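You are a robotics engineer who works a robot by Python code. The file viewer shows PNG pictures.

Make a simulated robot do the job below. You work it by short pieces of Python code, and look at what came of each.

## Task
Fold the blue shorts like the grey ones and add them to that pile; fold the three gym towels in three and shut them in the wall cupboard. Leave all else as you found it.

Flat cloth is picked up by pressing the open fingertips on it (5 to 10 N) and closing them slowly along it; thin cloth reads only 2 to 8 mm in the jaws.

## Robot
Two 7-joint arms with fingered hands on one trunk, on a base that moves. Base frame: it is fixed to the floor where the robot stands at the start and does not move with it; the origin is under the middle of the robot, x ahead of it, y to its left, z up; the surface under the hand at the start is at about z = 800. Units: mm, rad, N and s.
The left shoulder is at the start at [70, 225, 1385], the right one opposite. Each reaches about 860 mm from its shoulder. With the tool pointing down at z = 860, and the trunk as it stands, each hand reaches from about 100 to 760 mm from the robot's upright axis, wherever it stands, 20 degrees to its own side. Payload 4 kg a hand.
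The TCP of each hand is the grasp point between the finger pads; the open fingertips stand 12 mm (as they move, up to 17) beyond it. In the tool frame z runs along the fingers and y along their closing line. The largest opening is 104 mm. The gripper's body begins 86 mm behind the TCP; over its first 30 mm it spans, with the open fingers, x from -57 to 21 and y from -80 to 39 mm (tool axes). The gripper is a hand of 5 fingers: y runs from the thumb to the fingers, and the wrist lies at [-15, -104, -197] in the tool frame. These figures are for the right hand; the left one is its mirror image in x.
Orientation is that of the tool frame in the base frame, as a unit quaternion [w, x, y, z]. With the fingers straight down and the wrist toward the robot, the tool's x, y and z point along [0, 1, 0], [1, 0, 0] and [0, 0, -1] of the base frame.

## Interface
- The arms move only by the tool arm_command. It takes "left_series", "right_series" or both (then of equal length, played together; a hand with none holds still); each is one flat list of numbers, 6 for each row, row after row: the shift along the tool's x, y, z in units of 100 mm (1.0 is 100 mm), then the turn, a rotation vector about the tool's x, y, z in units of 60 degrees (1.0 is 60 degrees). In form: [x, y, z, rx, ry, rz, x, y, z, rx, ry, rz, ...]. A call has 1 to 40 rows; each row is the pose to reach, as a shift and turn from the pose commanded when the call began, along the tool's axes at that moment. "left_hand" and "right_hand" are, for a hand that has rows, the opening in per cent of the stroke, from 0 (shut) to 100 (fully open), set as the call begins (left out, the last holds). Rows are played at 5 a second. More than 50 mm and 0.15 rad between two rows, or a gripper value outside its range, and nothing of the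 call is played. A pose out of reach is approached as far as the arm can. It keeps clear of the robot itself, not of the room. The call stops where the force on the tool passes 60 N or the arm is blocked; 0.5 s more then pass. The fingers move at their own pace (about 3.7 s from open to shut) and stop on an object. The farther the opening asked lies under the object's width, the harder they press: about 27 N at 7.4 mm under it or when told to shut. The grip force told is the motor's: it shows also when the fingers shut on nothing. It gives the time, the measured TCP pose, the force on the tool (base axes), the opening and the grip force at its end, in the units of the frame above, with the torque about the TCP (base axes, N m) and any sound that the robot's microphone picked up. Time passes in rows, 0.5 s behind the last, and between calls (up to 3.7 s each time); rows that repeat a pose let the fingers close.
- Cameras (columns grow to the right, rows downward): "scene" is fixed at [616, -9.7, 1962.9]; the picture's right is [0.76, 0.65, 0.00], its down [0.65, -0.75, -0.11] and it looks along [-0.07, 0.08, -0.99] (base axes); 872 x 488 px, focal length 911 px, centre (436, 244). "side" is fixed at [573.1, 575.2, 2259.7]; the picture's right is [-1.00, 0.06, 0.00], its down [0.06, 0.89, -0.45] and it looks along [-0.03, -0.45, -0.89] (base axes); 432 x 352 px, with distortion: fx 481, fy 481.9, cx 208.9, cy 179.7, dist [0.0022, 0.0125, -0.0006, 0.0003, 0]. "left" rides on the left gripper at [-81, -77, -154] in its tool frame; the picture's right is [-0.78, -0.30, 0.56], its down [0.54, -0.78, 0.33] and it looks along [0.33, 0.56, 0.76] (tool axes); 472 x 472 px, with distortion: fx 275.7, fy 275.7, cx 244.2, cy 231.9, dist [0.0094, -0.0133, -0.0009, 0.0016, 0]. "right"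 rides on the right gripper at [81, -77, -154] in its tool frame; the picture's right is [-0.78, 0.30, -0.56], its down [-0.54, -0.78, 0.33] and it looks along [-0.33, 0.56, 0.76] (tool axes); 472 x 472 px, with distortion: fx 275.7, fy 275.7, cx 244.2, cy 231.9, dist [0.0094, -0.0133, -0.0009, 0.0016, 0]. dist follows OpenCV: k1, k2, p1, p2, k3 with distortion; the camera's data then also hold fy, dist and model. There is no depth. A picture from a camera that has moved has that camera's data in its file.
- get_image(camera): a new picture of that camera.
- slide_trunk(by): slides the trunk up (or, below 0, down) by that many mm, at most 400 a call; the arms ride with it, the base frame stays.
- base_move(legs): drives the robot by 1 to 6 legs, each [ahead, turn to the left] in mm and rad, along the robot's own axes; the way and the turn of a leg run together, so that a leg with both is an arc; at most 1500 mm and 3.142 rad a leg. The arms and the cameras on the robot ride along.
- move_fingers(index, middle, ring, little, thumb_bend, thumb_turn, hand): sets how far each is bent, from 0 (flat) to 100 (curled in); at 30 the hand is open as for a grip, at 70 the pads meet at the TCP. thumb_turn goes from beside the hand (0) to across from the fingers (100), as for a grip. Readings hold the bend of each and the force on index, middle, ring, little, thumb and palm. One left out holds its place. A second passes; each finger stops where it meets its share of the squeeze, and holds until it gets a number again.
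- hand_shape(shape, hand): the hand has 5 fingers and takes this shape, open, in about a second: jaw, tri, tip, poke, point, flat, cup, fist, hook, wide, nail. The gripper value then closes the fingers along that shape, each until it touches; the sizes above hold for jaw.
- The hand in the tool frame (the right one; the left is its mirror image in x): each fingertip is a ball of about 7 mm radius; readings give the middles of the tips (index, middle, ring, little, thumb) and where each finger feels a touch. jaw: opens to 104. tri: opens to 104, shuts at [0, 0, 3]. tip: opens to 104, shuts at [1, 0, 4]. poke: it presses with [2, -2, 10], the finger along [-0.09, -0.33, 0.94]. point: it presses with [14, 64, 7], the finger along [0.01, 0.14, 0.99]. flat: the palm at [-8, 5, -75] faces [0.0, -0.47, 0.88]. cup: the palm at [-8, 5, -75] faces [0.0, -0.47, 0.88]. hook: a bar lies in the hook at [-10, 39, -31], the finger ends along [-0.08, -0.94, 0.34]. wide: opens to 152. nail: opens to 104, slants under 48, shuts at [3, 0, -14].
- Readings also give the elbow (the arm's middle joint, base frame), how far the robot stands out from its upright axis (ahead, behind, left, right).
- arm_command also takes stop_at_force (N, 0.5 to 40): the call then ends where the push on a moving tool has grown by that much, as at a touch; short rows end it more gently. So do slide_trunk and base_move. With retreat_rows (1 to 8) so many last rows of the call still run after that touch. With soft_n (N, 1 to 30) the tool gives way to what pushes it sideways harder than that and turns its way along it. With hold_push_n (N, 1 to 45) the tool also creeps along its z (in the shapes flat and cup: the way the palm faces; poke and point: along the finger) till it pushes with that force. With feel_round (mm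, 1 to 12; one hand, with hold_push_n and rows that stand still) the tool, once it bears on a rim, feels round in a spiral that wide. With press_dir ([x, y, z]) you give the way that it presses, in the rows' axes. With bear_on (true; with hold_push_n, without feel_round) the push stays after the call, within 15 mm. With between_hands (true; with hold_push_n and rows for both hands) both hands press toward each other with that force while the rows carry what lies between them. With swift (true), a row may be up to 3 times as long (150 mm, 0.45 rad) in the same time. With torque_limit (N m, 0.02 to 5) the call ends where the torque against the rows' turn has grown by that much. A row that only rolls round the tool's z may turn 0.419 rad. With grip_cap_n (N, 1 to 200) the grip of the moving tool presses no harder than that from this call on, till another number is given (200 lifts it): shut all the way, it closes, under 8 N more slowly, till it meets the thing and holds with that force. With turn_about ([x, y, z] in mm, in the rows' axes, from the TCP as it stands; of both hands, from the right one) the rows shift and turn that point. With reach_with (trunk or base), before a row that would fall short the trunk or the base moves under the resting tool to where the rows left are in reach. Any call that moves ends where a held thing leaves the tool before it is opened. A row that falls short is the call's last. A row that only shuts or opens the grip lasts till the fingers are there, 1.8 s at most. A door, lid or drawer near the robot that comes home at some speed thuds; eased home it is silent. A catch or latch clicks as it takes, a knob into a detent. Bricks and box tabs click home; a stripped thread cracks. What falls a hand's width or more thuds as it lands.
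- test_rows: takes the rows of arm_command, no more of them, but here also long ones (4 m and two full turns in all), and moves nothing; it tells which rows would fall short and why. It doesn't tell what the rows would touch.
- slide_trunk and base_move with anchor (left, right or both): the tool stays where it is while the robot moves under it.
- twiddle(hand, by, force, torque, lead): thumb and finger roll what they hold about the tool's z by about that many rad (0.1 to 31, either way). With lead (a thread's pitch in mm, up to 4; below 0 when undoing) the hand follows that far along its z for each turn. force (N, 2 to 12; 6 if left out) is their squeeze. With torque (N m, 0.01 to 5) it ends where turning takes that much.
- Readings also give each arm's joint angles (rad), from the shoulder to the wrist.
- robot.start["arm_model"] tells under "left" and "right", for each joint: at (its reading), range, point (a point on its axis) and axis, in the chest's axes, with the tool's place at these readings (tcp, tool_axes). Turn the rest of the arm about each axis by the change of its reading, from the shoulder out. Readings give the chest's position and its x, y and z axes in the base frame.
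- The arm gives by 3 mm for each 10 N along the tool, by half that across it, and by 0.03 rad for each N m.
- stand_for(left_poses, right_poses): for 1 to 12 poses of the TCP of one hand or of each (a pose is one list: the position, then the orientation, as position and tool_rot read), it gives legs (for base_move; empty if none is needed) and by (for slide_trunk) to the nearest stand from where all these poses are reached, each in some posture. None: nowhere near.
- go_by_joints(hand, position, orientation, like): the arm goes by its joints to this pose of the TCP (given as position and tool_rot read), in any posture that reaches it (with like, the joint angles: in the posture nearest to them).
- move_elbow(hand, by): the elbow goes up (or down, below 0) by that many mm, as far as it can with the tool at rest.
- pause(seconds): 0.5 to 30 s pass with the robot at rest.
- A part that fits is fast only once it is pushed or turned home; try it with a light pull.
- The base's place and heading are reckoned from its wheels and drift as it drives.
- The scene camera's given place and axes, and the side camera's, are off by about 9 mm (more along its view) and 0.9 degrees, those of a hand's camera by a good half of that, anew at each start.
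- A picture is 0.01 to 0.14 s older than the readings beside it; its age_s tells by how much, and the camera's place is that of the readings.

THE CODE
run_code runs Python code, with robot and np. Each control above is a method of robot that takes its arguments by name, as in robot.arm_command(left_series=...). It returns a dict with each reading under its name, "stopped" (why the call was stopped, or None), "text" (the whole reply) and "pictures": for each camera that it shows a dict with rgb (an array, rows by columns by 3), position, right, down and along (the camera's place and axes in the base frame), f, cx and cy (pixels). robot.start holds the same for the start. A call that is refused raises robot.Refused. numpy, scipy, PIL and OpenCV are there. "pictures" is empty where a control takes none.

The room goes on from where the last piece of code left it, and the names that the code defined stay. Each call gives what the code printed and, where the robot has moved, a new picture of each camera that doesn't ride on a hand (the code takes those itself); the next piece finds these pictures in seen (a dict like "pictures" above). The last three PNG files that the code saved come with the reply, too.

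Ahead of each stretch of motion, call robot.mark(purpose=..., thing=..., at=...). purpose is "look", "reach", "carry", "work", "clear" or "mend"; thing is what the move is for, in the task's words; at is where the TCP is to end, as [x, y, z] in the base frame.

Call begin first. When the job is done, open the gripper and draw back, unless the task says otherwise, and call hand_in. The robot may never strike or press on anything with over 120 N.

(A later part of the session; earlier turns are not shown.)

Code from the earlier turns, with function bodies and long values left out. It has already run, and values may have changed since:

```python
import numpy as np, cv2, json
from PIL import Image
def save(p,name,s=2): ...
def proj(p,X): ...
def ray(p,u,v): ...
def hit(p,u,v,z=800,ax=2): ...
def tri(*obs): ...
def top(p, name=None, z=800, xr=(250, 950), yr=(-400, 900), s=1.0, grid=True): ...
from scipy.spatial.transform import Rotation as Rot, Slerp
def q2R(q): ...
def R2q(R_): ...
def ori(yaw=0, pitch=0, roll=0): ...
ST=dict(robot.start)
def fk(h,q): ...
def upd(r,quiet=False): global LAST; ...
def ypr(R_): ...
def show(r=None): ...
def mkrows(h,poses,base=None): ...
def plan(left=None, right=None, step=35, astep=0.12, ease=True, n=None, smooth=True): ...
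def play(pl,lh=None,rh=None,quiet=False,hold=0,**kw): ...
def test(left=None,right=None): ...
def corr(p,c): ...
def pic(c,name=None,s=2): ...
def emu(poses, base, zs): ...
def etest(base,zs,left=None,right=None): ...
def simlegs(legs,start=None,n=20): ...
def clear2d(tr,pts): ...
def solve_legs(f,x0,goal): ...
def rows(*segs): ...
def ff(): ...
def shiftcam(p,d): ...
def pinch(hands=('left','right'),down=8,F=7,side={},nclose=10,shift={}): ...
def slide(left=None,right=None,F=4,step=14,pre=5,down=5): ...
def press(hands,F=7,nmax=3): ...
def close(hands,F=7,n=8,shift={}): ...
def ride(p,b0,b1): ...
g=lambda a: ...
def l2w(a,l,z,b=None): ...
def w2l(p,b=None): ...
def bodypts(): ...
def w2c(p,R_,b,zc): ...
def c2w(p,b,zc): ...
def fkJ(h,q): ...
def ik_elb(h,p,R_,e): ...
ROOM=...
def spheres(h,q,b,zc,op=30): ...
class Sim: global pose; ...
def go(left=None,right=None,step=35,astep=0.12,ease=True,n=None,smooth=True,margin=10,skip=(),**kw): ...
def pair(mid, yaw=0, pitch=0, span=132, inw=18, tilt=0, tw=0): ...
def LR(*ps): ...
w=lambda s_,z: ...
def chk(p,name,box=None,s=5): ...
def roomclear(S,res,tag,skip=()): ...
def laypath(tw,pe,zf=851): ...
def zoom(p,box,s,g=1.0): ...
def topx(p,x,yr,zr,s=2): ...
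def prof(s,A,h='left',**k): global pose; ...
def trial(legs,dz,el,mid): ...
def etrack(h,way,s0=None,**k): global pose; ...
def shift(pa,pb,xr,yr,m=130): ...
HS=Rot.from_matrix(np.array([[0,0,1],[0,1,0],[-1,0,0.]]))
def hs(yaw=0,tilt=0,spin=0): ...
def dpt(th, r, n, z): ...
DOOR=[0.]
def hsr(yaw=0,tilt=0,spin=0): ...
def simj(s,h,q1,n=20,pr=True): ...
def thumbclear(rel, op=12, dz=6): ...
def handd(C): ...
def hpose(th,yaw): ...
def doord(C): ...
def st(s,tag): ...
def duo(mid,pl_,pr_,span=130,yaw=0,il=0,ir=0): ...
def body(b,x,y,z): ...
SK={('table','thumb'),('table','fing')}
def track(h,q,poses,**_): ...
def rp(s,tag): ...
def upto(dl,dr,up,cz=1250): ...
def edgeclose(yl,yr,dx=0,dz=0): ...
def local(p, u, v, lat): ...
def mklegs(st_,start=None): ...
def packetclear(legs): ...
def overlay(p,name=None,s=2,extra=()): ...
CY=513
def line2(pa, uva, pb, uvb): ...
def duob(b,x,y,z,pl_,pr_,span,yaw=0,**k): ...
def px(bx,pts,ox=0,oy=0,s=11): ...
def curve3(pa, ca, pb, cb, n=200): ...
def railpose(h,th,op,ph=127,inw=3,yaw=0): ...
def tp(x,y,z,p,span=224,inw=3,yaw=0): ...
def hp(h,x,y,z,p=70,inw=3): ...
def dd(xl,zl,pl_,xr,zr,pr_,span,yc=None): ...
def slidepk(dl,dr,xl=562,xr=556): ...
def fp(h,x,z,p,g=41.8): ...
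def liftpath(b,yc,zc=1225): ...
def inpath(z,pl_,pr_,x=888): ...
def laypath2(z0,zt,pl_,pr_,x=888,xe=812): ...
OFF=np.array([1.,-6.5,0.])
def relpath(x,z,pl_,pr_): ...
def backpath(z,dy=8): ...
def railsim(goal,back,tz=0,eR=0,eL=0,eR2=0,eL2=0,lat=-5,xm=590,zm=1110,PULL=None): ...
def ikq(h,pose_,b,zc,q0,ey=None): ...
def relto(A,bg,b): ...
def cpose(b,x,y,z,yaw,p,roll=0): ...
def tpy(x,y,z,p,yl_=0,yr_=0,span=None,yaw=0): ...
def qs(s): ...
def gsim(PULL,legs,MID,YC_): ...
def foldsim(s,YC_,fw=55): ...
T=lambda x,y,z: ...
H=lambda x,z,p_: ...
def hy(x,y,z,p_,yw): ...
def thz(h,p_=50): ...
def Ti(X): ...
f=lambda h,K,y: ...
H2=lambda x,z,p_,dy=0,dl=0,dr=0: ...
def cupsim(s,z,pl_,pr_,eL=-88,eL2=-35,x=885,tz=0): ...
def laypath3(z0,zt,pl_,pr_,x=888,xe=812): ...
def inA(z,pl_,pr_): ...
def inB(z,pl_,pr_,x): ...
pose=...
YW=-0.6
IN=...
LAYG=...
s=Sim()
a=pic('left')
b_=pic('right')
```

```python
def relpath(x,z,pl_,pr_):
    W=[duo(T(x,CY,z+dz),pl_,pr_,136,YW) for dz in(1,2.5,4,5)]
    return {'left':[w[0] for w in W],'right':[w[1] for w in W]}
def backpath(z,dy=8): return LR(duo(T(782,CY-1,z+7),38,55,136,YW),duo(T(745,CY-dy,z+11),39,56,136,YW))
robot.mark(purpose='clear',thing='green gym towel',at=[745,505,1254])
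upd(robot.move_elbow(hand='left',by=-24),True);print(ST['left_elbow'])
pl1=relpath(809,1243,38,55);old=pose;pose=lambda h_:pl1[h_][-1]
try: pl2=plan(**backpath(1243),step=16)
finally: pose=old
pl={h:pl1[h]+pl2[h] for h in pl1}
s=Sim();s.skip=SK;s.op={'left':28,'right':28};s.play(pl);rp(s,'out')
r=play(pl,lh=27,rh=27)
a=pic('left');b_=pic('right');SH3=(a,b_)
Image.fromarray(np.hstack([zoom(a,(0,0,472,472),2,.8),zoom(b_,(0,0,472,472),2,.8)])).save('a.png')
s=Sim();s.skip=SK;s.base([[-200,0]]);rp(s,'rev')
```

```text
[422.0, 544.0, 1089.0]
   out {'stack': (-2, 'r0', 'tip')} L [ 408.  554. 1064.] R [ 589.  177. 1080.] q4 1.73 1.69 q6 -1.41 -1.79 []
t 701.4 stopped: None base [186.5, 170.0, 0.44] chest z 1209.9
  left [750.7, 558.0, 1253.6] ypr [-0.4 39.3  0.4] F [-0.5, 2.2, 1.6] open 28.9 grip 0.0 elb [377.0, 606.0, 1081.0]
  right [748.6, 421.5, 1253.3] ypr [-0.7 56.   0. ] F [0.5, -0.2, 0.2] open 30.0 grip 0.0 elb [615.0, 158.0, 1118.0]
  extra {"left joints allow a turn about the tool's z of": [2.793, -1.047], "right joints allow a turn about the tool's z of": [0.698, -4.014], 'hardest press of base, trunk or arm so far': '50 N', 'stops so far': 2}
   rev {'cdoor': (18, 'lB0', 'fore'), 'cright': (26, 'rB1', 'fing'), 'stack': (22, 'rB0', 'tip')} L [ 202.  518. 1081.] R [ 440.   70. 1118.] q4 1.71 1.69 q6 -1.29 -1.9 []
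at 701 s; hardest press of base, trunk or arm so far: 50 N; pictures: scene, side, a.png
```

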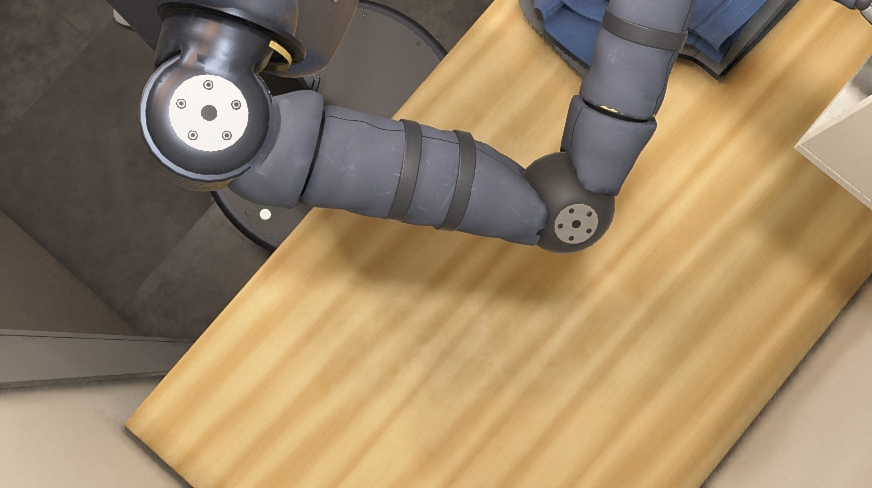

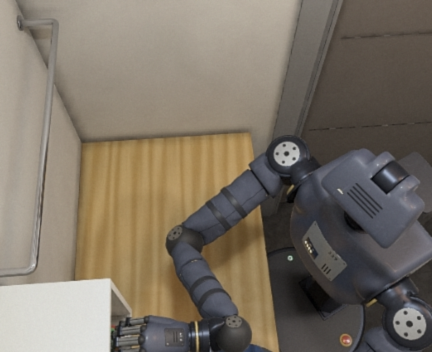

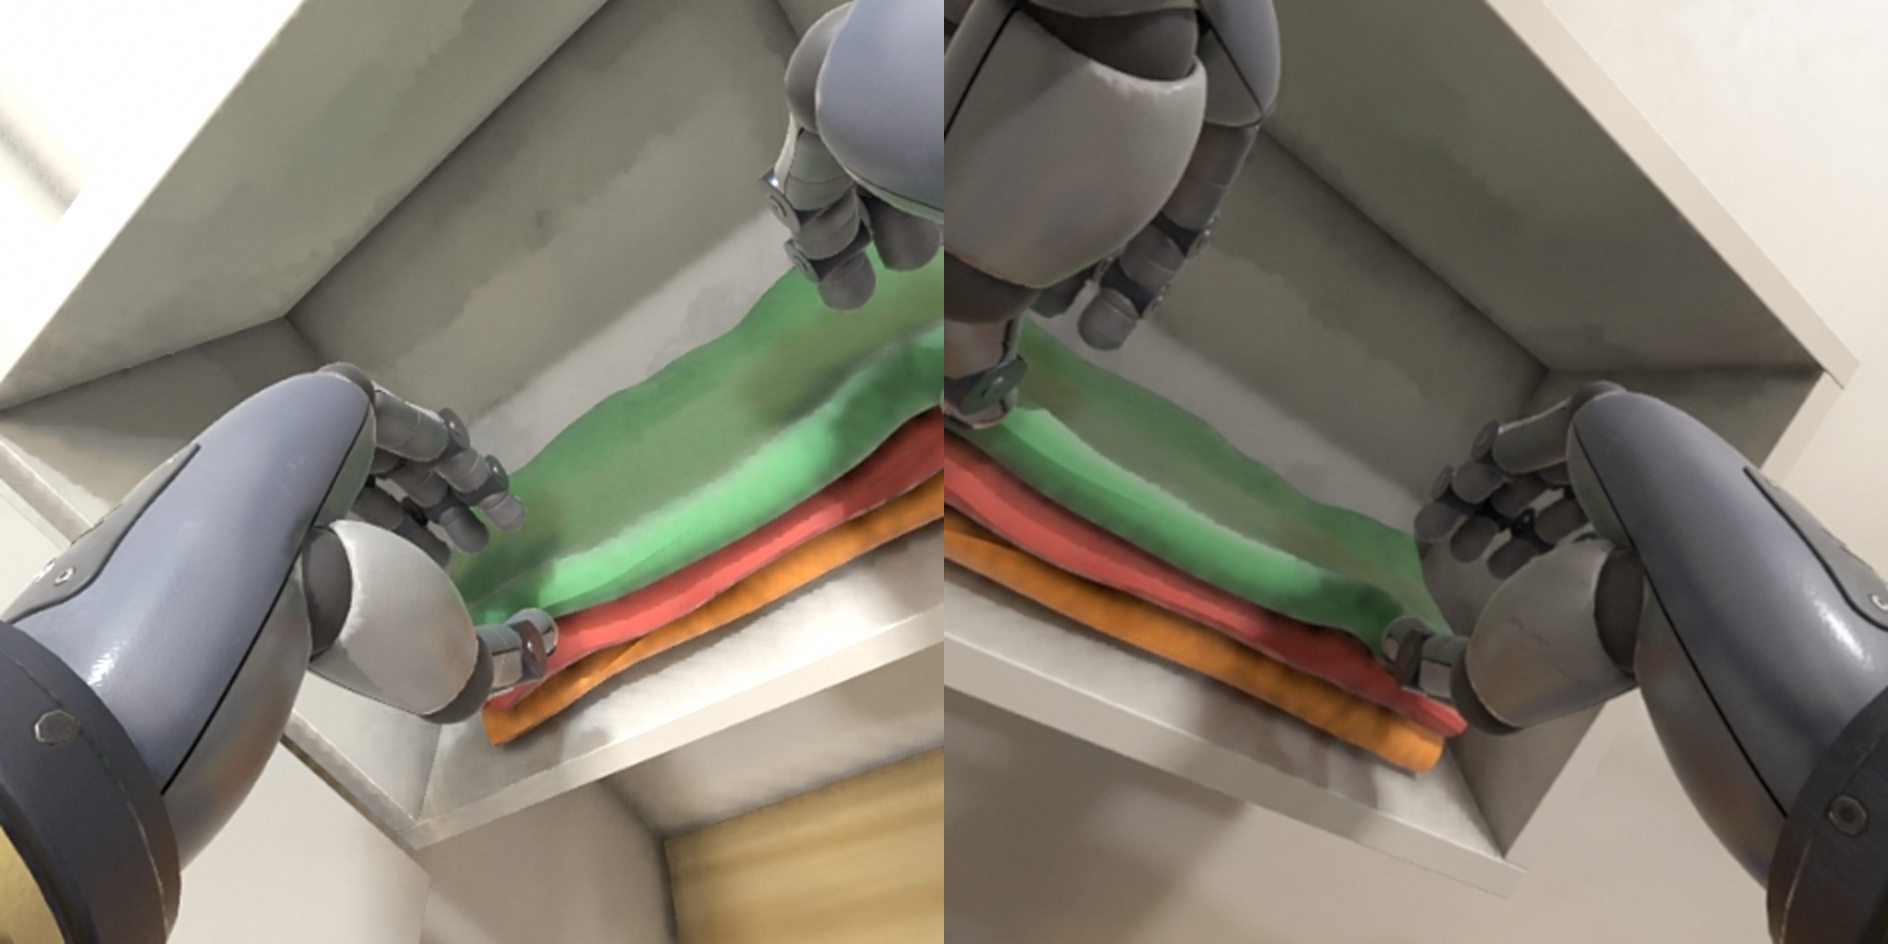

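```python
ROOM['stack']=((765,375,1172),(925,648,1240))
print(HS.as_matrix().round(2))
ZD=1385
def dpose(th,yaw,gap=0,r=338,z=None,spin=0,tilt=0):
    R_=hs(yaw,tilt,spin);return (dpt(th,r,11+gap,z or ZD)+OFF-R_.apply([0,59.5,3.5]),R_)
def doorsim(back,y0=10,y1=-5,tz=0,spin=0,tilt=0):
    DOOR[0]=88
    s=Sim();s.skip=SK;s.base([[-back,0]]);rp(s,'rev');b=s.b
    if tz: s.trunk(tz)
    s.op={'left':104,'right':30}
    pre=dpose(88,y0,12,400,spin=spin,tilt=tilt)
    Lw=[(s.p['left'][0]+[-40,20,25],ori(0,55,0)*Rot.from_euler('z',0)),(T(400,560,1345),Slerp([0,1],Rot.concatenate([ori(5,75),pre[1]]))(.6)),pre]
    Rw=[(s.p['right'][0]+[-25,-45,-15],ori(5,56)),cpose(b,560,-170,1140,-5,55),cpose(b,470,-230,1030,0,50)]
    prof(s,dict(left=Lw,right=Rw));print(s.res['self']);rp(s,'pre');qs(s)
    s.go(left=[dpose(88,y0,12,338,spin=spin,tilt=tilt)]);rp(s,'in')
    E=[]
    for th in np.arange(88,-1,-4):
        DOOR[0]=th;s.step({'left':dpose(th,np.interp(th,[0,88],[y1,y0]),spin=spin,tilt=tilt)},str(th));E.append(c2w(fk('left',s.q['left'])[2][3],s.b,s.zc).round().astype(int).tolist())
        if th%20==8: print('    ',th,s.q['left'].round(2),E[-1])
    print(s.res['self']);rp(s,'shut');qs(s);DOOR[0]=88
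    return s
for back in(200,250): print(back);doorsim(back)
```

```text
[[ 0.  0.  1.]
 [ 0.  1.  0.]
 [-1.  0.  0.]]
200
   rev {'cdoor': (18, 'lB0', 'fore'), 'cright': (26, 'rB1', 'fing'), 'stack': (18, 'lB0', 'tip')} L [ 202.  518. 1081.] R [ 440.   70. 1118.] q4 1.71 1.69 q6 -1.29 -1.9 []
  elb y [538, 542, 528, 503, 472, 437, 405, 399, 412, 424] q6 [-1.27, -1.12, -1.09, -1.11, -1.13, -1.17, -1.21, -1.35, -1.52, -1.66]
(-7, '1', 'cam/cam')
   pre {'Rwall': (-13, 'r19', 'upper'), 'frame': (-21, 'r19', 'upper'), 'cdoor': (8, 'l16', 'tip'), 'self': (-7, '1', 'cam/cam')} L [ 266.  413. 1089.] R [ 257. -317.  988.] q4 2.3 2.51 q6 -1.69 -0.97 ['r19:err17 j4']
      q [ 1.14 -0.14  0.38  2.3  -0.32 -1.69  1.11] [-0.15  0.86 -0.32  2.51 -0.48 -0.97  1.12]
   in {'Rwall': (-13, 'r2', 'upper'), 'frame': (-21, 'r0', 'upper'), 'cdoor': (9, 'l2', 'tip')} L [ 262.  404. 1075.] R [ 257. -317.  988.] q4 2.14 2.51 q6 -1.52 -0.97 []
     88 [ 1.08 -0.16  0.24  2.16 -0.38 -1.54  1.28] [261, 402, 1072]
     68 [ 1.04 -0.16 -0.13  2.27 -0.53 -1.73  1.51] [259, 392, 1061]
     48 [ 1.08 -0.19 -0.45  2.13 -0.62 -1.8   1.8 ] [268, 380, 1075]
     28 [ 1.23 -0.18 -0.68  1.81 -0.52 -1.75  2.15] [283, 386, 1117]
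     8 [ 1.45 -0.2  -0.87  1.34 -0.31 -1.53  2.48] [296, 382, 1184]
(219, '24', 'fore/cam')
   shut {'Rwall': (-13, 'r0', 'upper'), 'frame': (-21, 'r88', 'upper'), 'handle': (18, 'l0', 'fing'), 'cdoor': (-3, 'l88', 'tip'), 'cceil': (17, 'l0', 'tip'), 'cright': (17, 'l0', 'tip')} L [ 299.  372. 1218.] R [ 257. -317.  988.] q4 1.1 2.51 q6 -1.38 -0.97 []
      q [ 1.56 -0.23 -0.96  1.1  -0.21 -1.38  2.6 ] [-0.15  0.86 -0.32  2.51 -0.48 -0.97  1.12]
250
   rev {'cdoor': (18, 'lB0', 'fore'), 'cright': (26, 'rB1', 'tip'), 'stack': (18, 'lB0', 'tip')} L [ 157.  497. 1081.] R [ 394.   48. 1118.] q4 1.71 1.69 q6 -1.29 -1.9 []
  elb y [517, 521, 506, 480, 448, 413, 379, 379, 390, 400] q6 [-1.27, -1.12, -1.07, -1.07, -1.06, -1.06, -1.07, -1.19, -1.35, -1.49]
(-7, '1', 'cam/cam')
   pre {'Rwall': (-34, 'r19', 'upper'), 'frame': (-42, 'r19', 'upper'), 'cdoor': (4, 'l16', 'tip'), 'self': (-7, '1', 'cam/cam')} L [ 219.  388. 1083.] R [ 211. -338.  988.] q4 2.15 2.51 q6 -1.52 -0.97 ['r19:err17 j4']
      q [ 1.12 -0.15  0.37  2.15 -0.32 -1.52  1.17] [-0.15  0.86 -0.32  2.51 -0.48 -0.97  1.12]
   in {'Rwall': (-34, 'r2', 'upper'), 'frame': (-42, 'r2', 'upper'), 'cdoor': (9, 'l2', 'tip')} L [ 219.  384. 1079.] R [ 211. -338.  988.] q4 1.97 2.51 q6 -1.37 -0.97 []
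     88 [ 1.09 -0.16  0.25  2.   -0.39 -1.39  1.33] [217, 382, 1075]
     68 [ 1.03 -0.16 -0.1   2.11 -0.51 -1.58  1.57] [213, 371, 1060]
     48 [ 1.09 -0.16 -0.41  1.98 -0.57 -1.66  1.86] [221, 367, 1076]
     28 [ 1.25 -0.17 -0.64  1.64 -0.49 -1.6   2.19] [239, 367, 1123]
     8 [ 1.51 -0.22 -0.87  1.11 -0.29 -1.36  2.53] [253, 355, 1203]
(227, '28', 'fore/cam')
   shut {'Rwall': (-34, 'r0', 'upper'), 'frame': (-42, 'r0', 'upper'), 'handle': (18, 'l0', 'fing'), 'cdoor': (-3, 'l88', 'tip'), 'cceil': (17, 'l0', 'tip'), 'cright': (17, 'l0', 'tip')} L [ 255.  332. 1244.] R [ 211. -338.  988.] q4 0.79 2.51 q6 -1.18 -0.97 []
      q [ 1.64 -0.28 -0.99  0.79 -0.16 -1.18  2.66] [-0.15  0.86 -0.32  2.51 -0.48 -0.97  1.12]
at 701 s; hardest press of base, trunk or arm so far: 50 N; pictures: none, as the robot has not moved
```

```python
DOOR[0]=88
robot.mark(purpose='clear',thing='wall cupboard',at=[557,415,1254])
upd(robot.base_move(legs=[[-210,0]]))
a=pic('left');b_=pic('right');SH4=(a,b_)
ex=[(tuple(dpt(88,0,-11,1160)),tuple(dpt(88,360,-11,1160))),(tuple(dpt(88,0,-11,1415)),tuple(dpt(88,360,-11,1415)))]
Image.fromarray(np.hstack([overlay(a,extra=ex),overlay(b_,extra=ex)])).save('a.png')
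Image.fromarray(np.hstack([zoom(a,(190,130,370,300),5,.8),zoom(b_,(20,130,200,300),5,.8)])).save('b.png')
```

```text
t 703.4 stopped: None base [-13.3, 84.3, 0.443] chest z 1209.9
  left [557.5, 466.2, 1254.9] ypr [-0.7 39.3  0.4] F [0.6, 1.6, 1.7] open 28.9 grip 0.1 elb [186.0, 516.0, 1081.0]
  right [554.9, 329.7, 1254.2] ypr [-1. 56. -0.] F [0.4, -1.0, 0.3] open 30.0 grip 0.1 elb [422.0, 67.0, 1118.0]
  extra {'hardest press of base, trunk or arm so far': '50 N', 'stops so far': 2}
at 703 s; hardest press of base, trunk or arm so far: 50 N; pictures: scene, side, a.png, b.png
```

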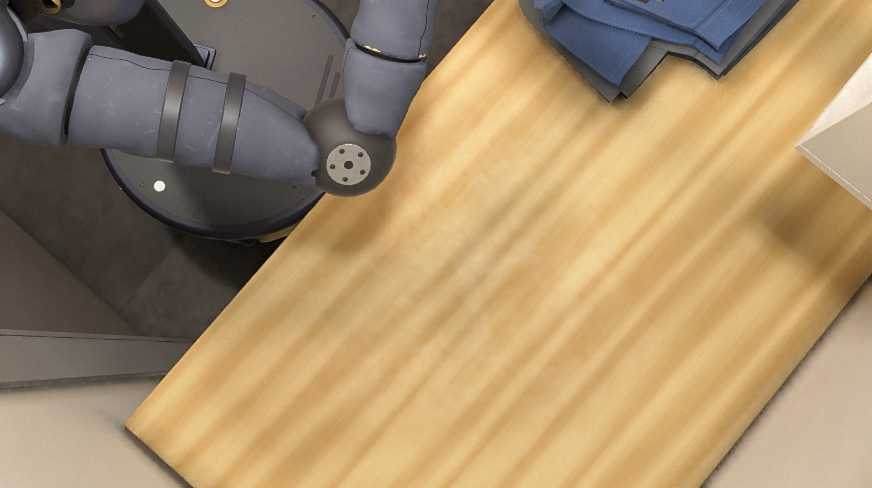

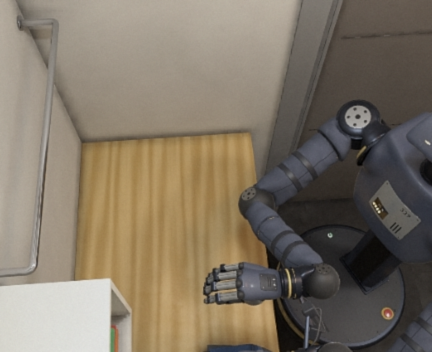

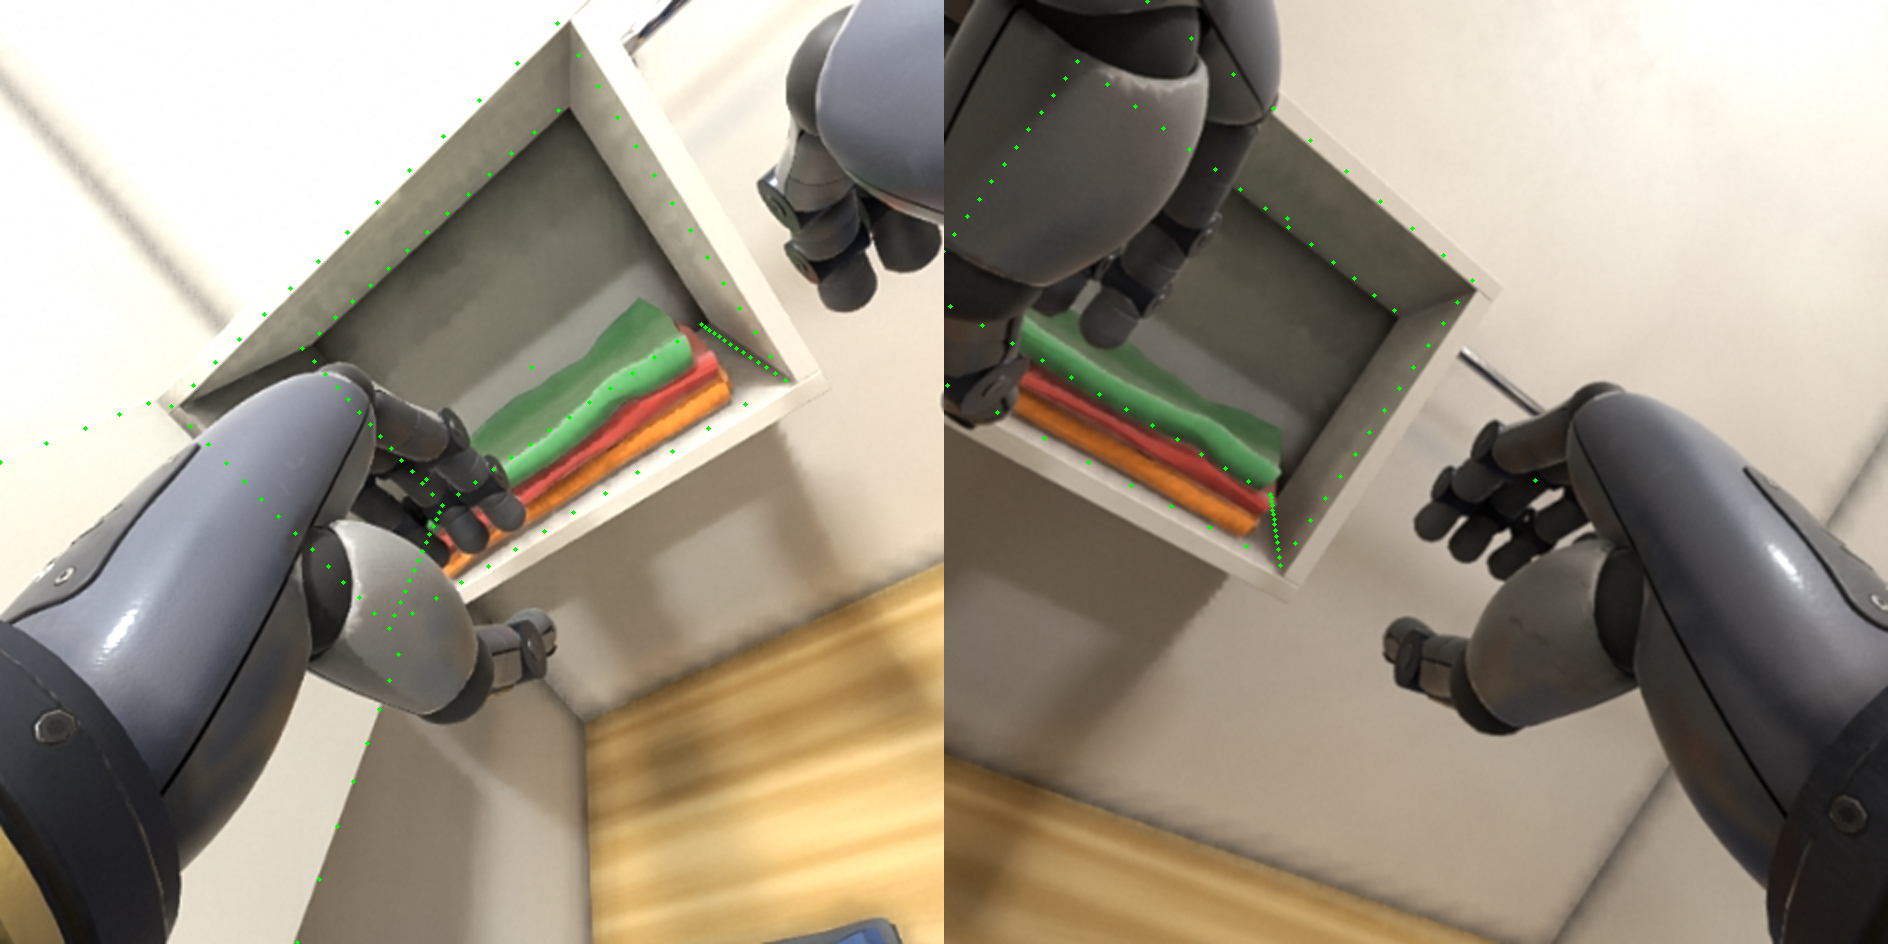

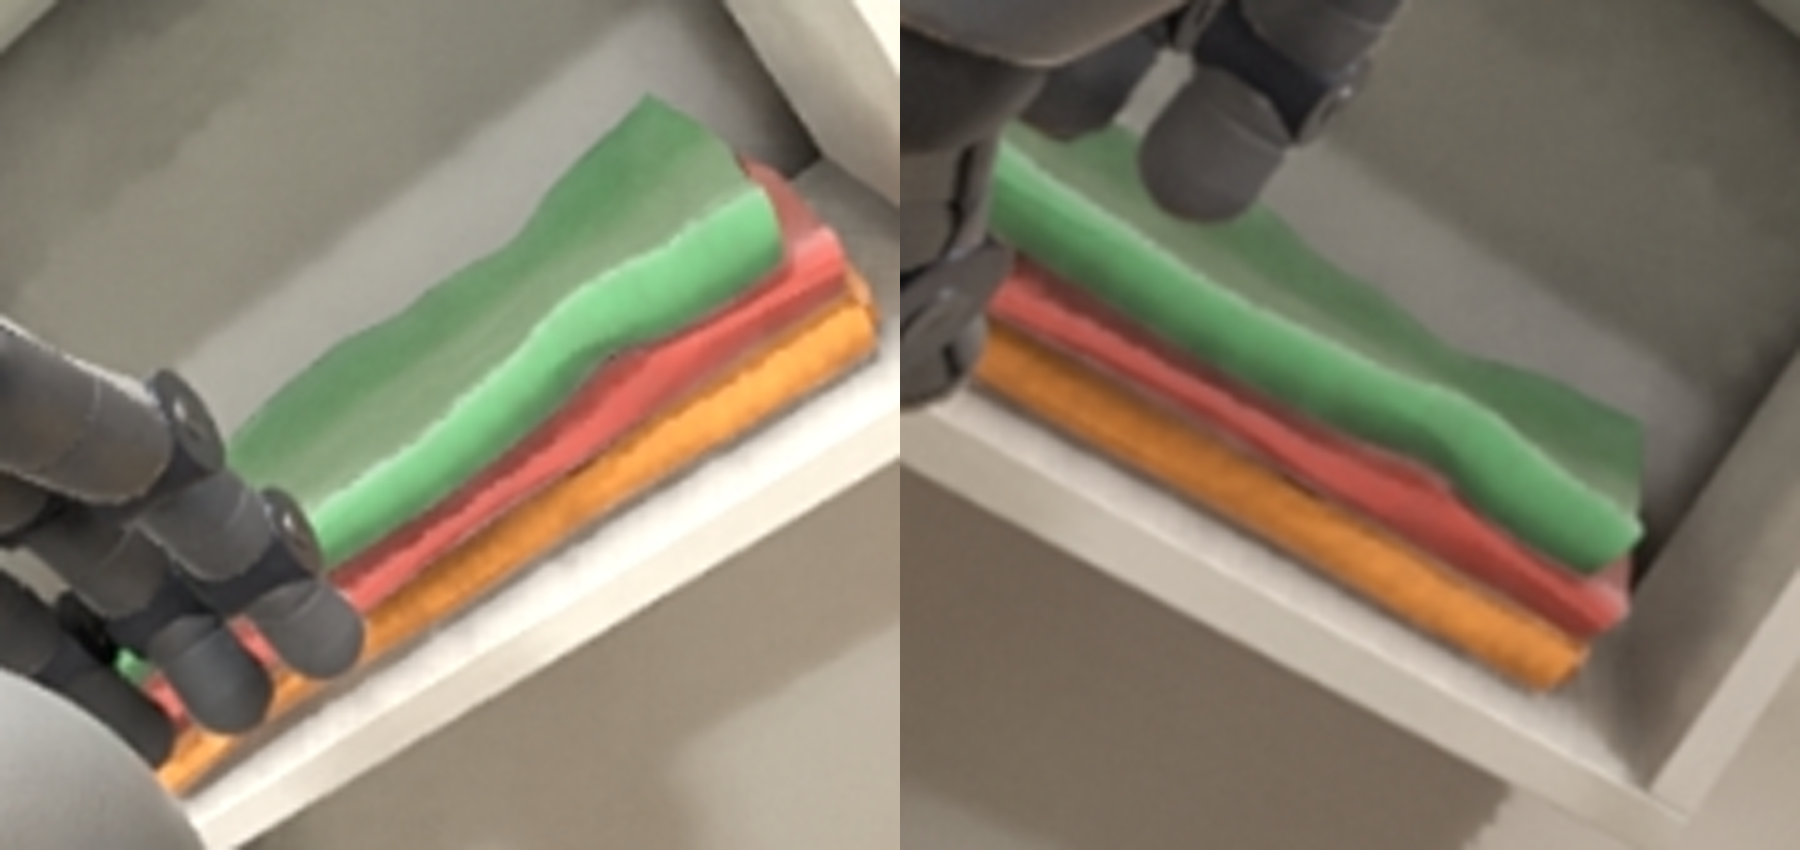

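```python
for nm,ua,ub in[('top right inner',(570,22),(1476,290)),('bottom right inner',(795,381),(1283,576)),('bottom right outer',(829,388),(1287,602)),('back top right',(570,108),(1400,317))]:
    print(nm,tri((a,ua[0]/2-.25,ua[1]/2-.25),(b_,(ub[0]-944)/2-.25,ub[1]/2-.25)))
for x in(730,735,740): print(x,'L',[hit(a,u/2,v/2,x,0).round().tolist() for u,v in[(570,22),(795,381),(183,404)]],'R',[hit(b_,(u-944)/2,v/2,x,0).round().tolist() for u,v in[(1476,290),(1283,576)]])
print('door bottom inner edge',[hit(a,u/2,v/2,1160).round().tolist() for u,v in[(381,706),(340,820),(297,940)]])
print('door top inner edge',[hit(a,u/2,v/2,1415).round().tolist() for u,v in[(155,400),(0,461)]])
print(dpt(88,100,-11,0)+OFF,dpt(88,200,-11,0)+OFF)
```

```text
top right inner (array([ 732.5,  329.5, 1400.3]), [0.4, 0.4])
bottom right inner (array([ 741.9,  328.3, 1172.5]), [1.0, 1.0])
bottom right outer (array([ 738.2,  316.4, 1159.3]), [0.4, 0.4])
back top right (array([ 920.8,  329.7, 1396.4]), [0.7, 0.7])
730 L [[730.0, 330.0, 1400.0], [730.0, 331.0, 1178.0], [730.0, 648.0, 1399.0]] R [[730.0, 329.0, 1399.0], [730.0, 330.0, 1175.0]]
735 L [[735.0, 329.0, 1401.0], [735.0, 330.0, 1176.0], [735.0, 652.0, 1400.0]] R [[735.0, 328.0, 1401.0], [735.0, 328.0, 1174.0]]
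740 L [[740.0, 328.0, 1402.0], [740.0, 329.0, 1173.0], [740.0, 656.0, 1401.0]] R [[740.0, 327.0, 1403.0], [740.0, 327.0, 1172.0]]
door bottom inner edge [[674.0, 662.0, 1160.0], [593.0, 661.0, 1160.0], [535.0, 659.0, 1160.0]]
door top inner edge [[737.0, 668.0, 1415.0], [618.0, 662.0, 1415.0]]
[628.44481176 663.01675123   0.        ] [528.50572906 659.52680156   0.        ]
at 703 s; hardest press of base, trunk or arm so far: 50 N; pictures: none, as the robot has not moved
```

```python
OFF[:]=[3,-18,0];DOOR[0]=88.5;b=ST['robot x, y, heading']
pre=dpose(88.5,10,12,392)
sl=Slerp([0,1],Rot.concatenate([pose('left')[1],pre[1]]))
pL=pose('left')[0];pR=pose('right')[0]
Lw=[(pL+[-22,22,14],sl(.06)),(T(440,535,1312),sl(.4)),(T(345,575,1365),sl(.8)),pre]
Rw=[(pR+[-8,-32,-16],ori(2,56)),cpose(b,635,-70,1190,-14,55),cpose(b,620,-110,1110,-8,53),cpose(b,600,-125,1050,-5,50)]
s=Sim();s.skip=SK;s.op={'left':104,'right':30};prof(s,dict(left=Lw,right=Rw),step=28);print(s.res['self']);rp(s,'pre');qs(s);print(s.p['left'][0].round(),s.p['right'][0].round())
s.go(left=[dpose(88.5,10,12,338)]);rp(s,'in')
for th in np.arange(88,-1,-4):
    DOOR[0]=th;s.step({'left':dpose(th,np.interp(th,[0,88],[0,10]))},str(th))
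print(s.res['self']);rp(s,'shut');qs(s);DOOR[0]=88.5
pl=plan(left=Lw,right=Rw,step=28);print(len(pl['left']))
t_=test(left=pl['left'],right=pl['right'])
```

```text
elb y [536, 541, 535, 523, 510, 498, 488, 477, 473, 474] q6 [-1.29, -1.31, -1.34, -1.39, -1.45, -1.55, -1.65, -1.7, -1.69, -1.67]
(2, '0', 'cam/cam')
   pre {'cdoor': (22, 'l16', 'tip')} L [ 216.  456. 1066.] R [ 357. -139.  960.] q4 2.23 2.12 q6 -1.67 -1.25 []
      q [ 1.06  0.02  0.23  2.23 -0.24 -1.67  1.35] [ 0.55  0.47 -0.79  2.12 -0.51 -1.25  1.02]
[ 340.  629. 1385.] [ 582.  229. 1050.]
   in {'cdoor': (9, 'l1', 'tip')} L [ 222.  442. 1064.] R [ 357. -139.  960.] q4 2.09 2.12 q6 -1.52 -1.25 []
(102, '28', 'fore/cam')
   shut {'handle': (19, 'l0', 'fing'), 'cdoor': (-3, 'l88', 'tip'), 'cceil': (17, 'l0', 'tip'), 'cright': (17, 'l0', 'tip')} L [ 280.  342. 1255.] R [ 357. -139.  960.] q4 0.84 2.12 q6 -1.36 -1.25 []
      q [ 1.69 -0.31 -1.11  0.84 -0.12 -1.36  2.74] [ 0.55  0.47 -0.79  2.12 -0.51 -1.25  1.02]
19
every row is in reach
at 703 s; hardest press of base, trunk or arm so far: 50 N; pictures: scene, side
```

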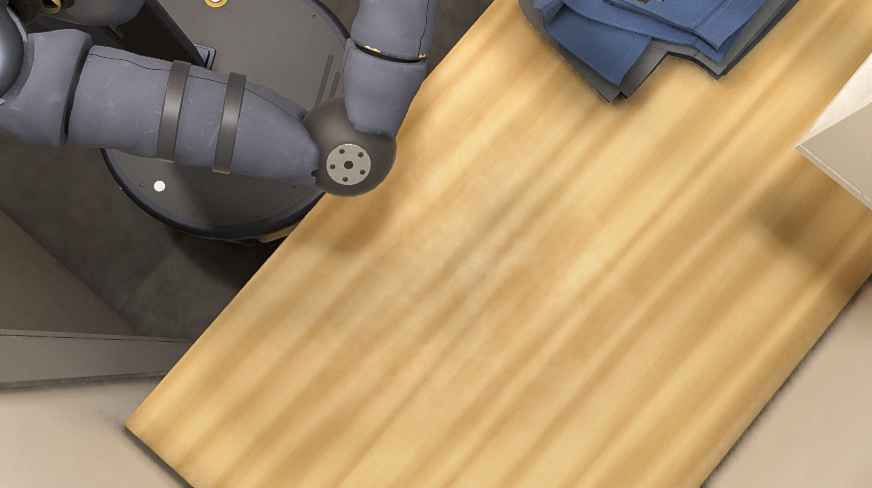

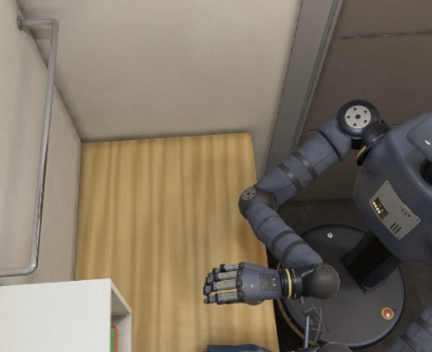

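```python
robot.mark(purpose='reach',thing='wall cupboard door',at=dpose(88.5,10,0)[0].round().tolist())
r=play(pl,lh=100)
print(ST['left_joint angles'])
a=pic('left')
ex=[(tuple(dpt(88.5,360,-11,1160)),tuple(dpt(88.5,360,-11,1415))),(tuple(dpt(88.5,360,4,1160)),tuple(dpt(88.5,360,4,1415))),(tuple(dpt(88.5,0,-11,1415)),tuple(dpt(88.5,360,-11,1415)))]
overlay(a,'a.png',extra=ex)
P_,R_=pose('left');print([(P_+R_.apply(t_)-OFF).round().tolist() for t_ in ST['left_fingertips']])
```

```text
t 707.7 stopped: None base [-13.3, 84.3, 0.443] chest z 1209.8
  left [341.9, 629.3, 1384.5] ypr [113.4 -13.4 -89.7] F [-3.2, 3.3, 4.1] open 96.0 grip 0.1 elb [186.0, 500.0, 1061.0]
  right [583.7, 229.5, 1049.1] ypr [20.3 50.2  0.1] F [1.4, -1.3, -0.6] open 30.0 grip 0.0 elb [399.0, -158.0, 1008.0]
  extra {"left joints allow a turn about the tool's z of": [6.283, -0.873], "right joints allow a turn about the tool's z of": [1.571, -5.411], 'hardest press of base, trunk or arm so far': '50 N', 'stops so far': 2}
[1.03, 0.202, 0.147, 2.232, -0.136, -1.703, 1.531]
[[332.0, 706.0, 1390.0], [332.0, 706.0, 1373.0], [328.0, 707.0, 1357.0], [310.0, 699.0, 1342.0], [350.0, 589.0, 1385.0]]
at 708 s; hardest press of base, trunk or arm so far: 50 N; pictures: scene, side, a.png
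```

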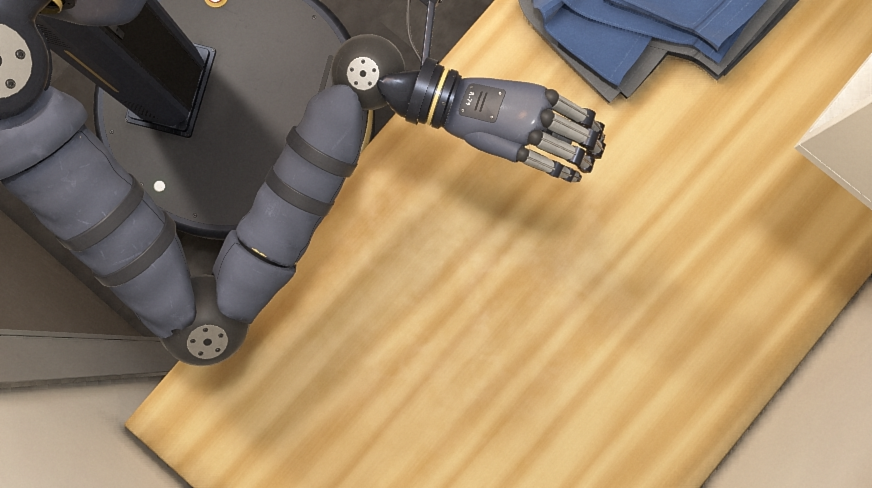

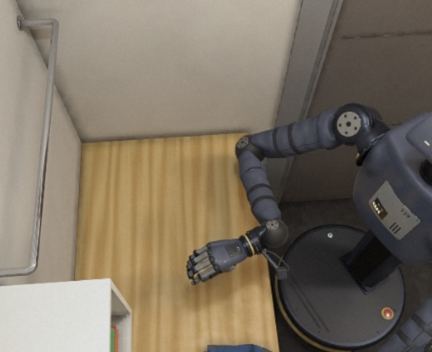

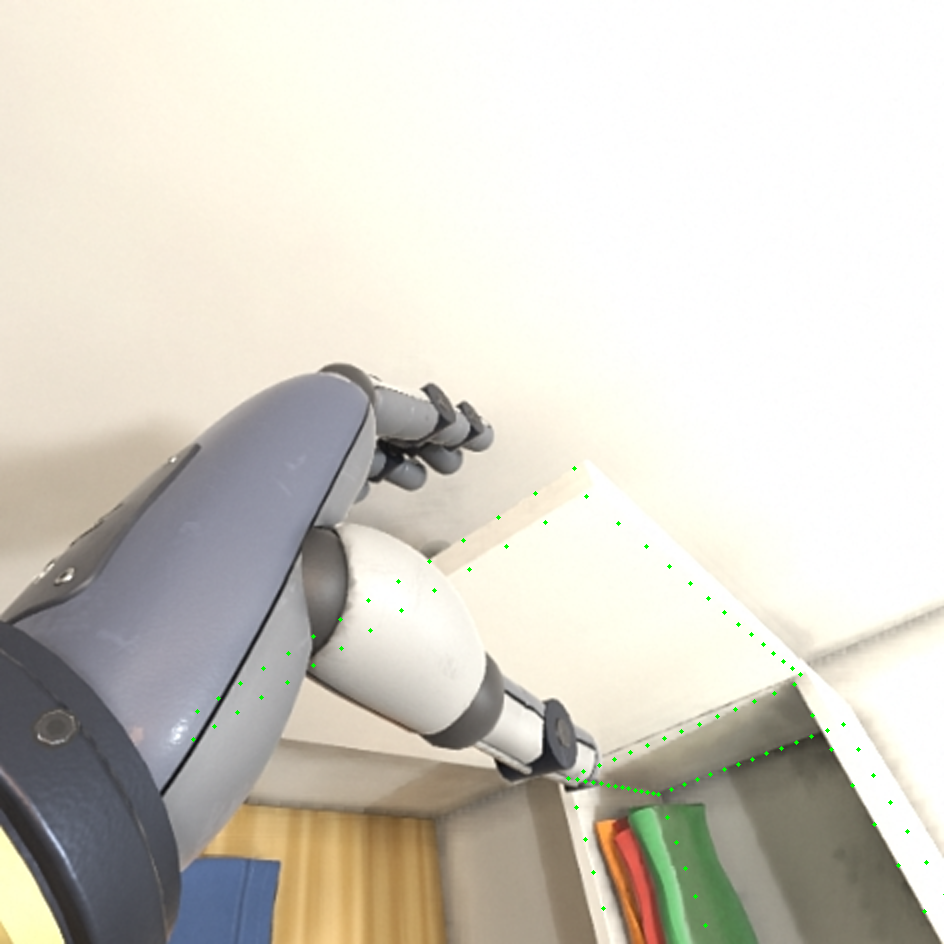

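```python
ths=[90.0,89.2,88.2,86.9,85.1,82.8,80.0]
while ths[-1]>31: ths.append(ths[-1]-3.4)
for d in(3,2.7,2.4,2.1,1.8,1.6,1.4,1.2,1.0,0.8,0.6): ths.append(ths[-1]-d)
YAWD=lambda th:np.interp(th,[0,88],[5,10])
rowsL=[dpose(90.4,10,0,r_) for r_ in(383,367,351,341)]+[dpose(th,YAWD(th),0,338) for th in ths]
print(len(rowsL),ths[-1])
s=Sim();s.skip=SK;s.op={'left':104,'right':30}
for (th,p_) in zip([88.5]*4+ths,rowsL): DOOR[0]=min(th,88.5);s.step({'left':p_},str(round(th)))
print(s.res['self']);rp(s,'shut');qs(s)
test(left=rowsL+[dpose(0,5)])
robot.mark(purpose='work',thing='wall cupboard door',at=dpose(0,5)[0].round().tolist())
r=play({'left':rowsL});DOOR[0]=ths[-1]
print(ST['left_joint angles']);print(r['text'][-400:])
a=pic('left');th=ths[-1]
ex=[(tuple(dpt(th,360,4,1160)),tuple(dpt(th,360,4,1420))),(tuple(dpt(th,0,4,1420)),tuple(dpt(th,360,4,1420)))]
overlay(a,'a.png',extra=ex)
Image.fromarray(zoom(pic('side'),(60,250,200,352),7)).save('b.png')
```

```text
37 10.399999999999993
(95, '32', 'fore/cam')
   shut {'handle': (23, 'l12', 'tip'), 'cdoor': (-3, 'l88', 'tip')} L [ 277.  373. 1249.] R [ 400. -155. 1008.] q4 1.12 2.11 q6 -1.64 -1.35 []
      q [ 1.67 -0.22 -1.15  1.12 -0.12 -1.64  2.74] [ 0.75  0.58 -1.03  2.11 -0.46 -1.35  1.23]
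every row is in reach
t 717.9 stopped: None base [-13.3, 84.3, 0.443] chest z 1210.7
  left [656.8, 284.6, 1385.4] ypr [-132.2 -132.2  -89.9] F [-0.2, 3.0, 4.4] open 96.0 grip 0.1 elb [271.0, 384.0, 1284.0]
  right [584.1, 229.1, 1049.2] ypr [20.3 50.2  0.1] F [0.4, -1.8, 0.1] open 30.0 grip 0.0 elb [399.0, -159.0, 1008.0]
  extra {"left joints allow a turn about the tool's z of": [3.491, -0.698], 'hardest press of base, trunk or arm so far': '50 N', 'stops so far': 2}
[1.785, -0.162, -1.326, 1.14, 0.087, -1.646, 2.868]
59.0, 1008.0]
left joints allow a turn about the tool's z of: [3.491, -0.698]
trunk travel left (down, up): [-705.0, 235.0]
robot x, y, heading: [-13.3, 84.3, 0.443]
stands out: [720.0, 270.0, 310.0, 470.0]
chest position: [-12.1, 82.7, 1210.7]
chest axes: [[0.9057, 0.4239, -0.0002], [-0.4239, 0.9057, 0.0002], [0.0002, -0.0001, 1.0]]
hardest press of base, trunk or arm so far: 50 N
stops so far: 2
at 719 s; hardest press of base, trunk or arm so far: 50 N; pictures: scene, side, a.png, b.png
```

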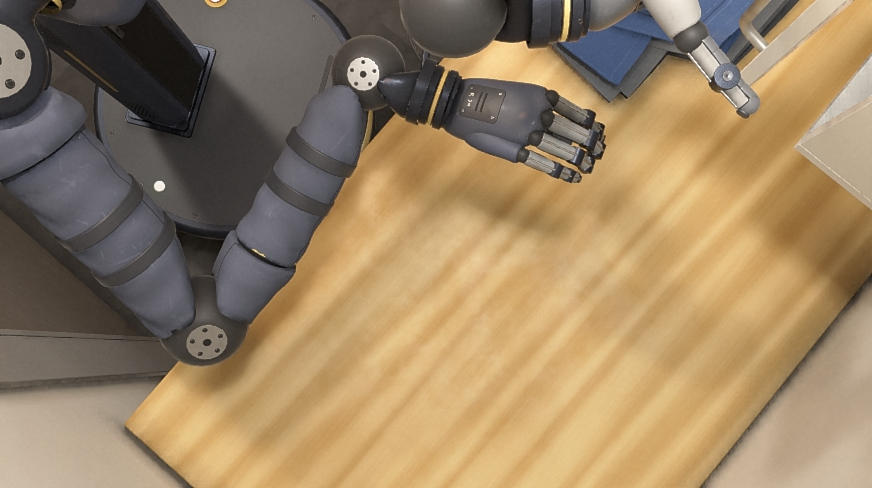

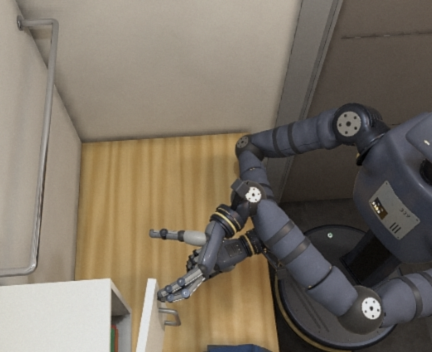

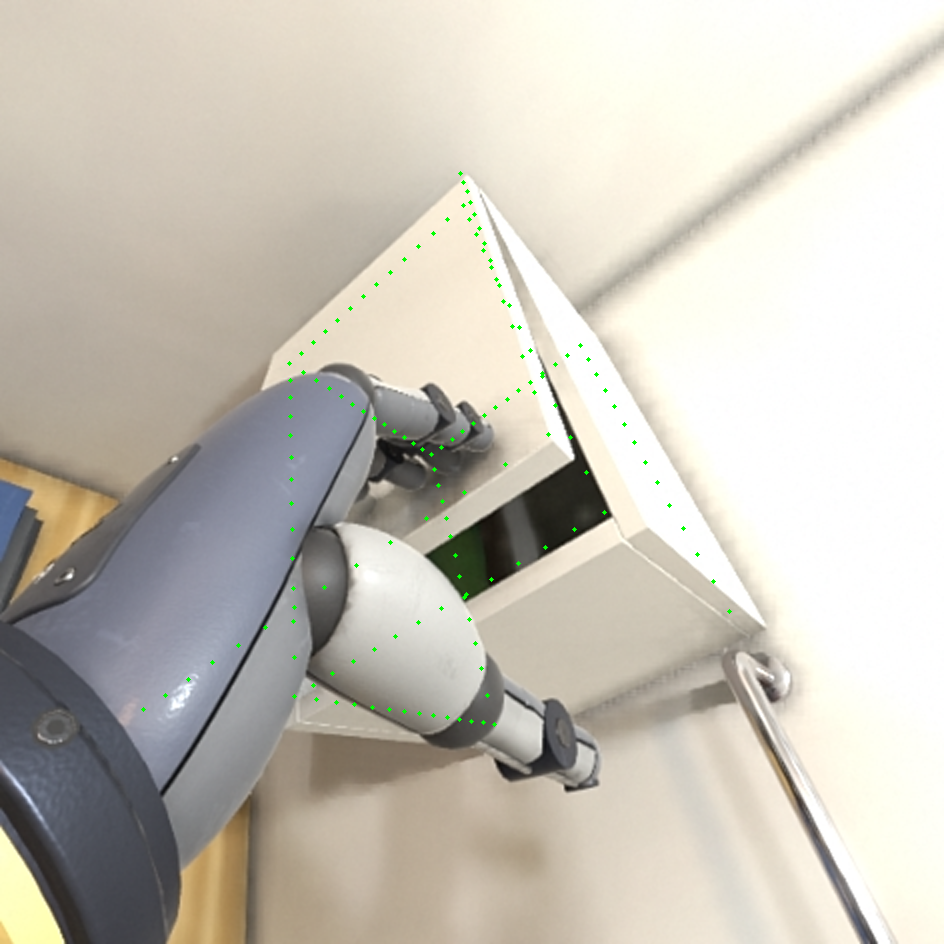

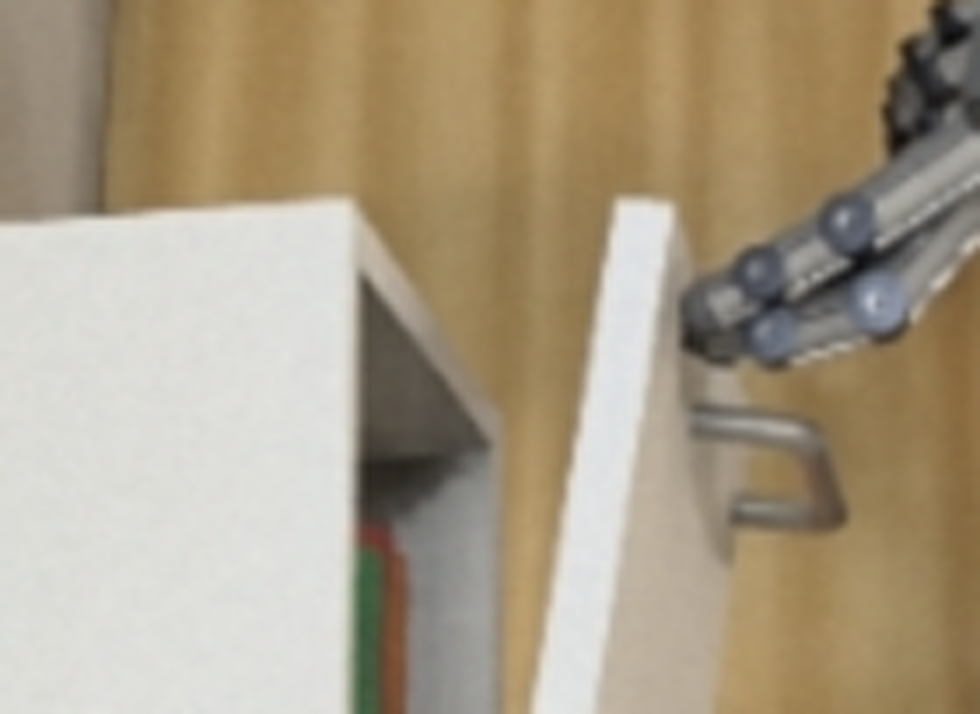

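```python
ths=list(np.arange(9.7,2.4,-0.72))+list(np.arange(2.0,-1.05,-0.37))
r=play({'left':[dpose(th,5,0,338) for th in ths]},stop_at_force=6)
print(r['text'][:300]);print(ST['left_joint angles'])
P_,R_=pose('left');print([(P_+R_.apply(t_)-OFF).round(1).tolist() for t_ in ST['left_fingertips']],ST['left_finger forces'])
a=pic('left');Image.fromarray(zoom(a,(150,60,400,330),4)).save('a.png')
Image.fromarray(zoom(pic('side'),(60,250,200,352),7)).save('b.png')
```

```text
t 724.9 stopped: None base [-13.3, 84.3, 0.443] chest z 1210.2
  left [716.6, 277.4, 1384.6] ypr [-132.4 -132.4  -89.9] F [-1.5, 3.0, 5.9] open 96.0 grip 0.1 elb [276.0, 317.0, 1292.0]
  right [583.9, 229.1, 1049.3] ypr [20.3 50.2  0.1] F [0.2, -1.6, 0.4] open 30.0 grip 0.0 elb [399.0, -158.0, 1008.0]
  extra {'left_touch': [None, [8.8, 61.5, 10.7], None, None, None], 'left hand out of reach, approached as far as the arm can': "row 20 (row 20: the arm would meet the robot's body; short by 5.0 mm and 0.0 rad)", "left joints allow a turn about the tool's z of": [3.316, 0.0], 'heard': 'click', 'hardest press of base, trunk or arm so far': '50 N', 'stops so far': 2}
time: 724.9
left_position: [716.6, 277.4, 1384.6]
left_tool_rot: [0.707, -0.033, 0.706, 0.032]
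left_contact_force: [-1.5, 3.0, 5.9]
left_torque: [-0.73, 1.23, -0.64]
left_opening: 96.0
left_gripper_force: 0.1
left_shape: jaw
left_bend: [31.0, 30.0, 30.0, 31.0, 34.0, 97.0]
left_finger forces: [0.1, 1
[1.831, -0.363, -1.381, 0.675, 0.131, -1.377, 2.89]
[[711.4, 354.5, 1390.0], [711.6, 355.9, 1373.3], [707.8, 355.5, 1356.7], [689.4, 349.2, 1341.7], [720.2, 236.9, 1385.3]] [0.1, 1.1, 0.0, 0.1, 0.1, 0.0]
at 726 s; hardest press of base, trunk or arm so far: 50 N; pictures: scene, side, a.png, b.png
```

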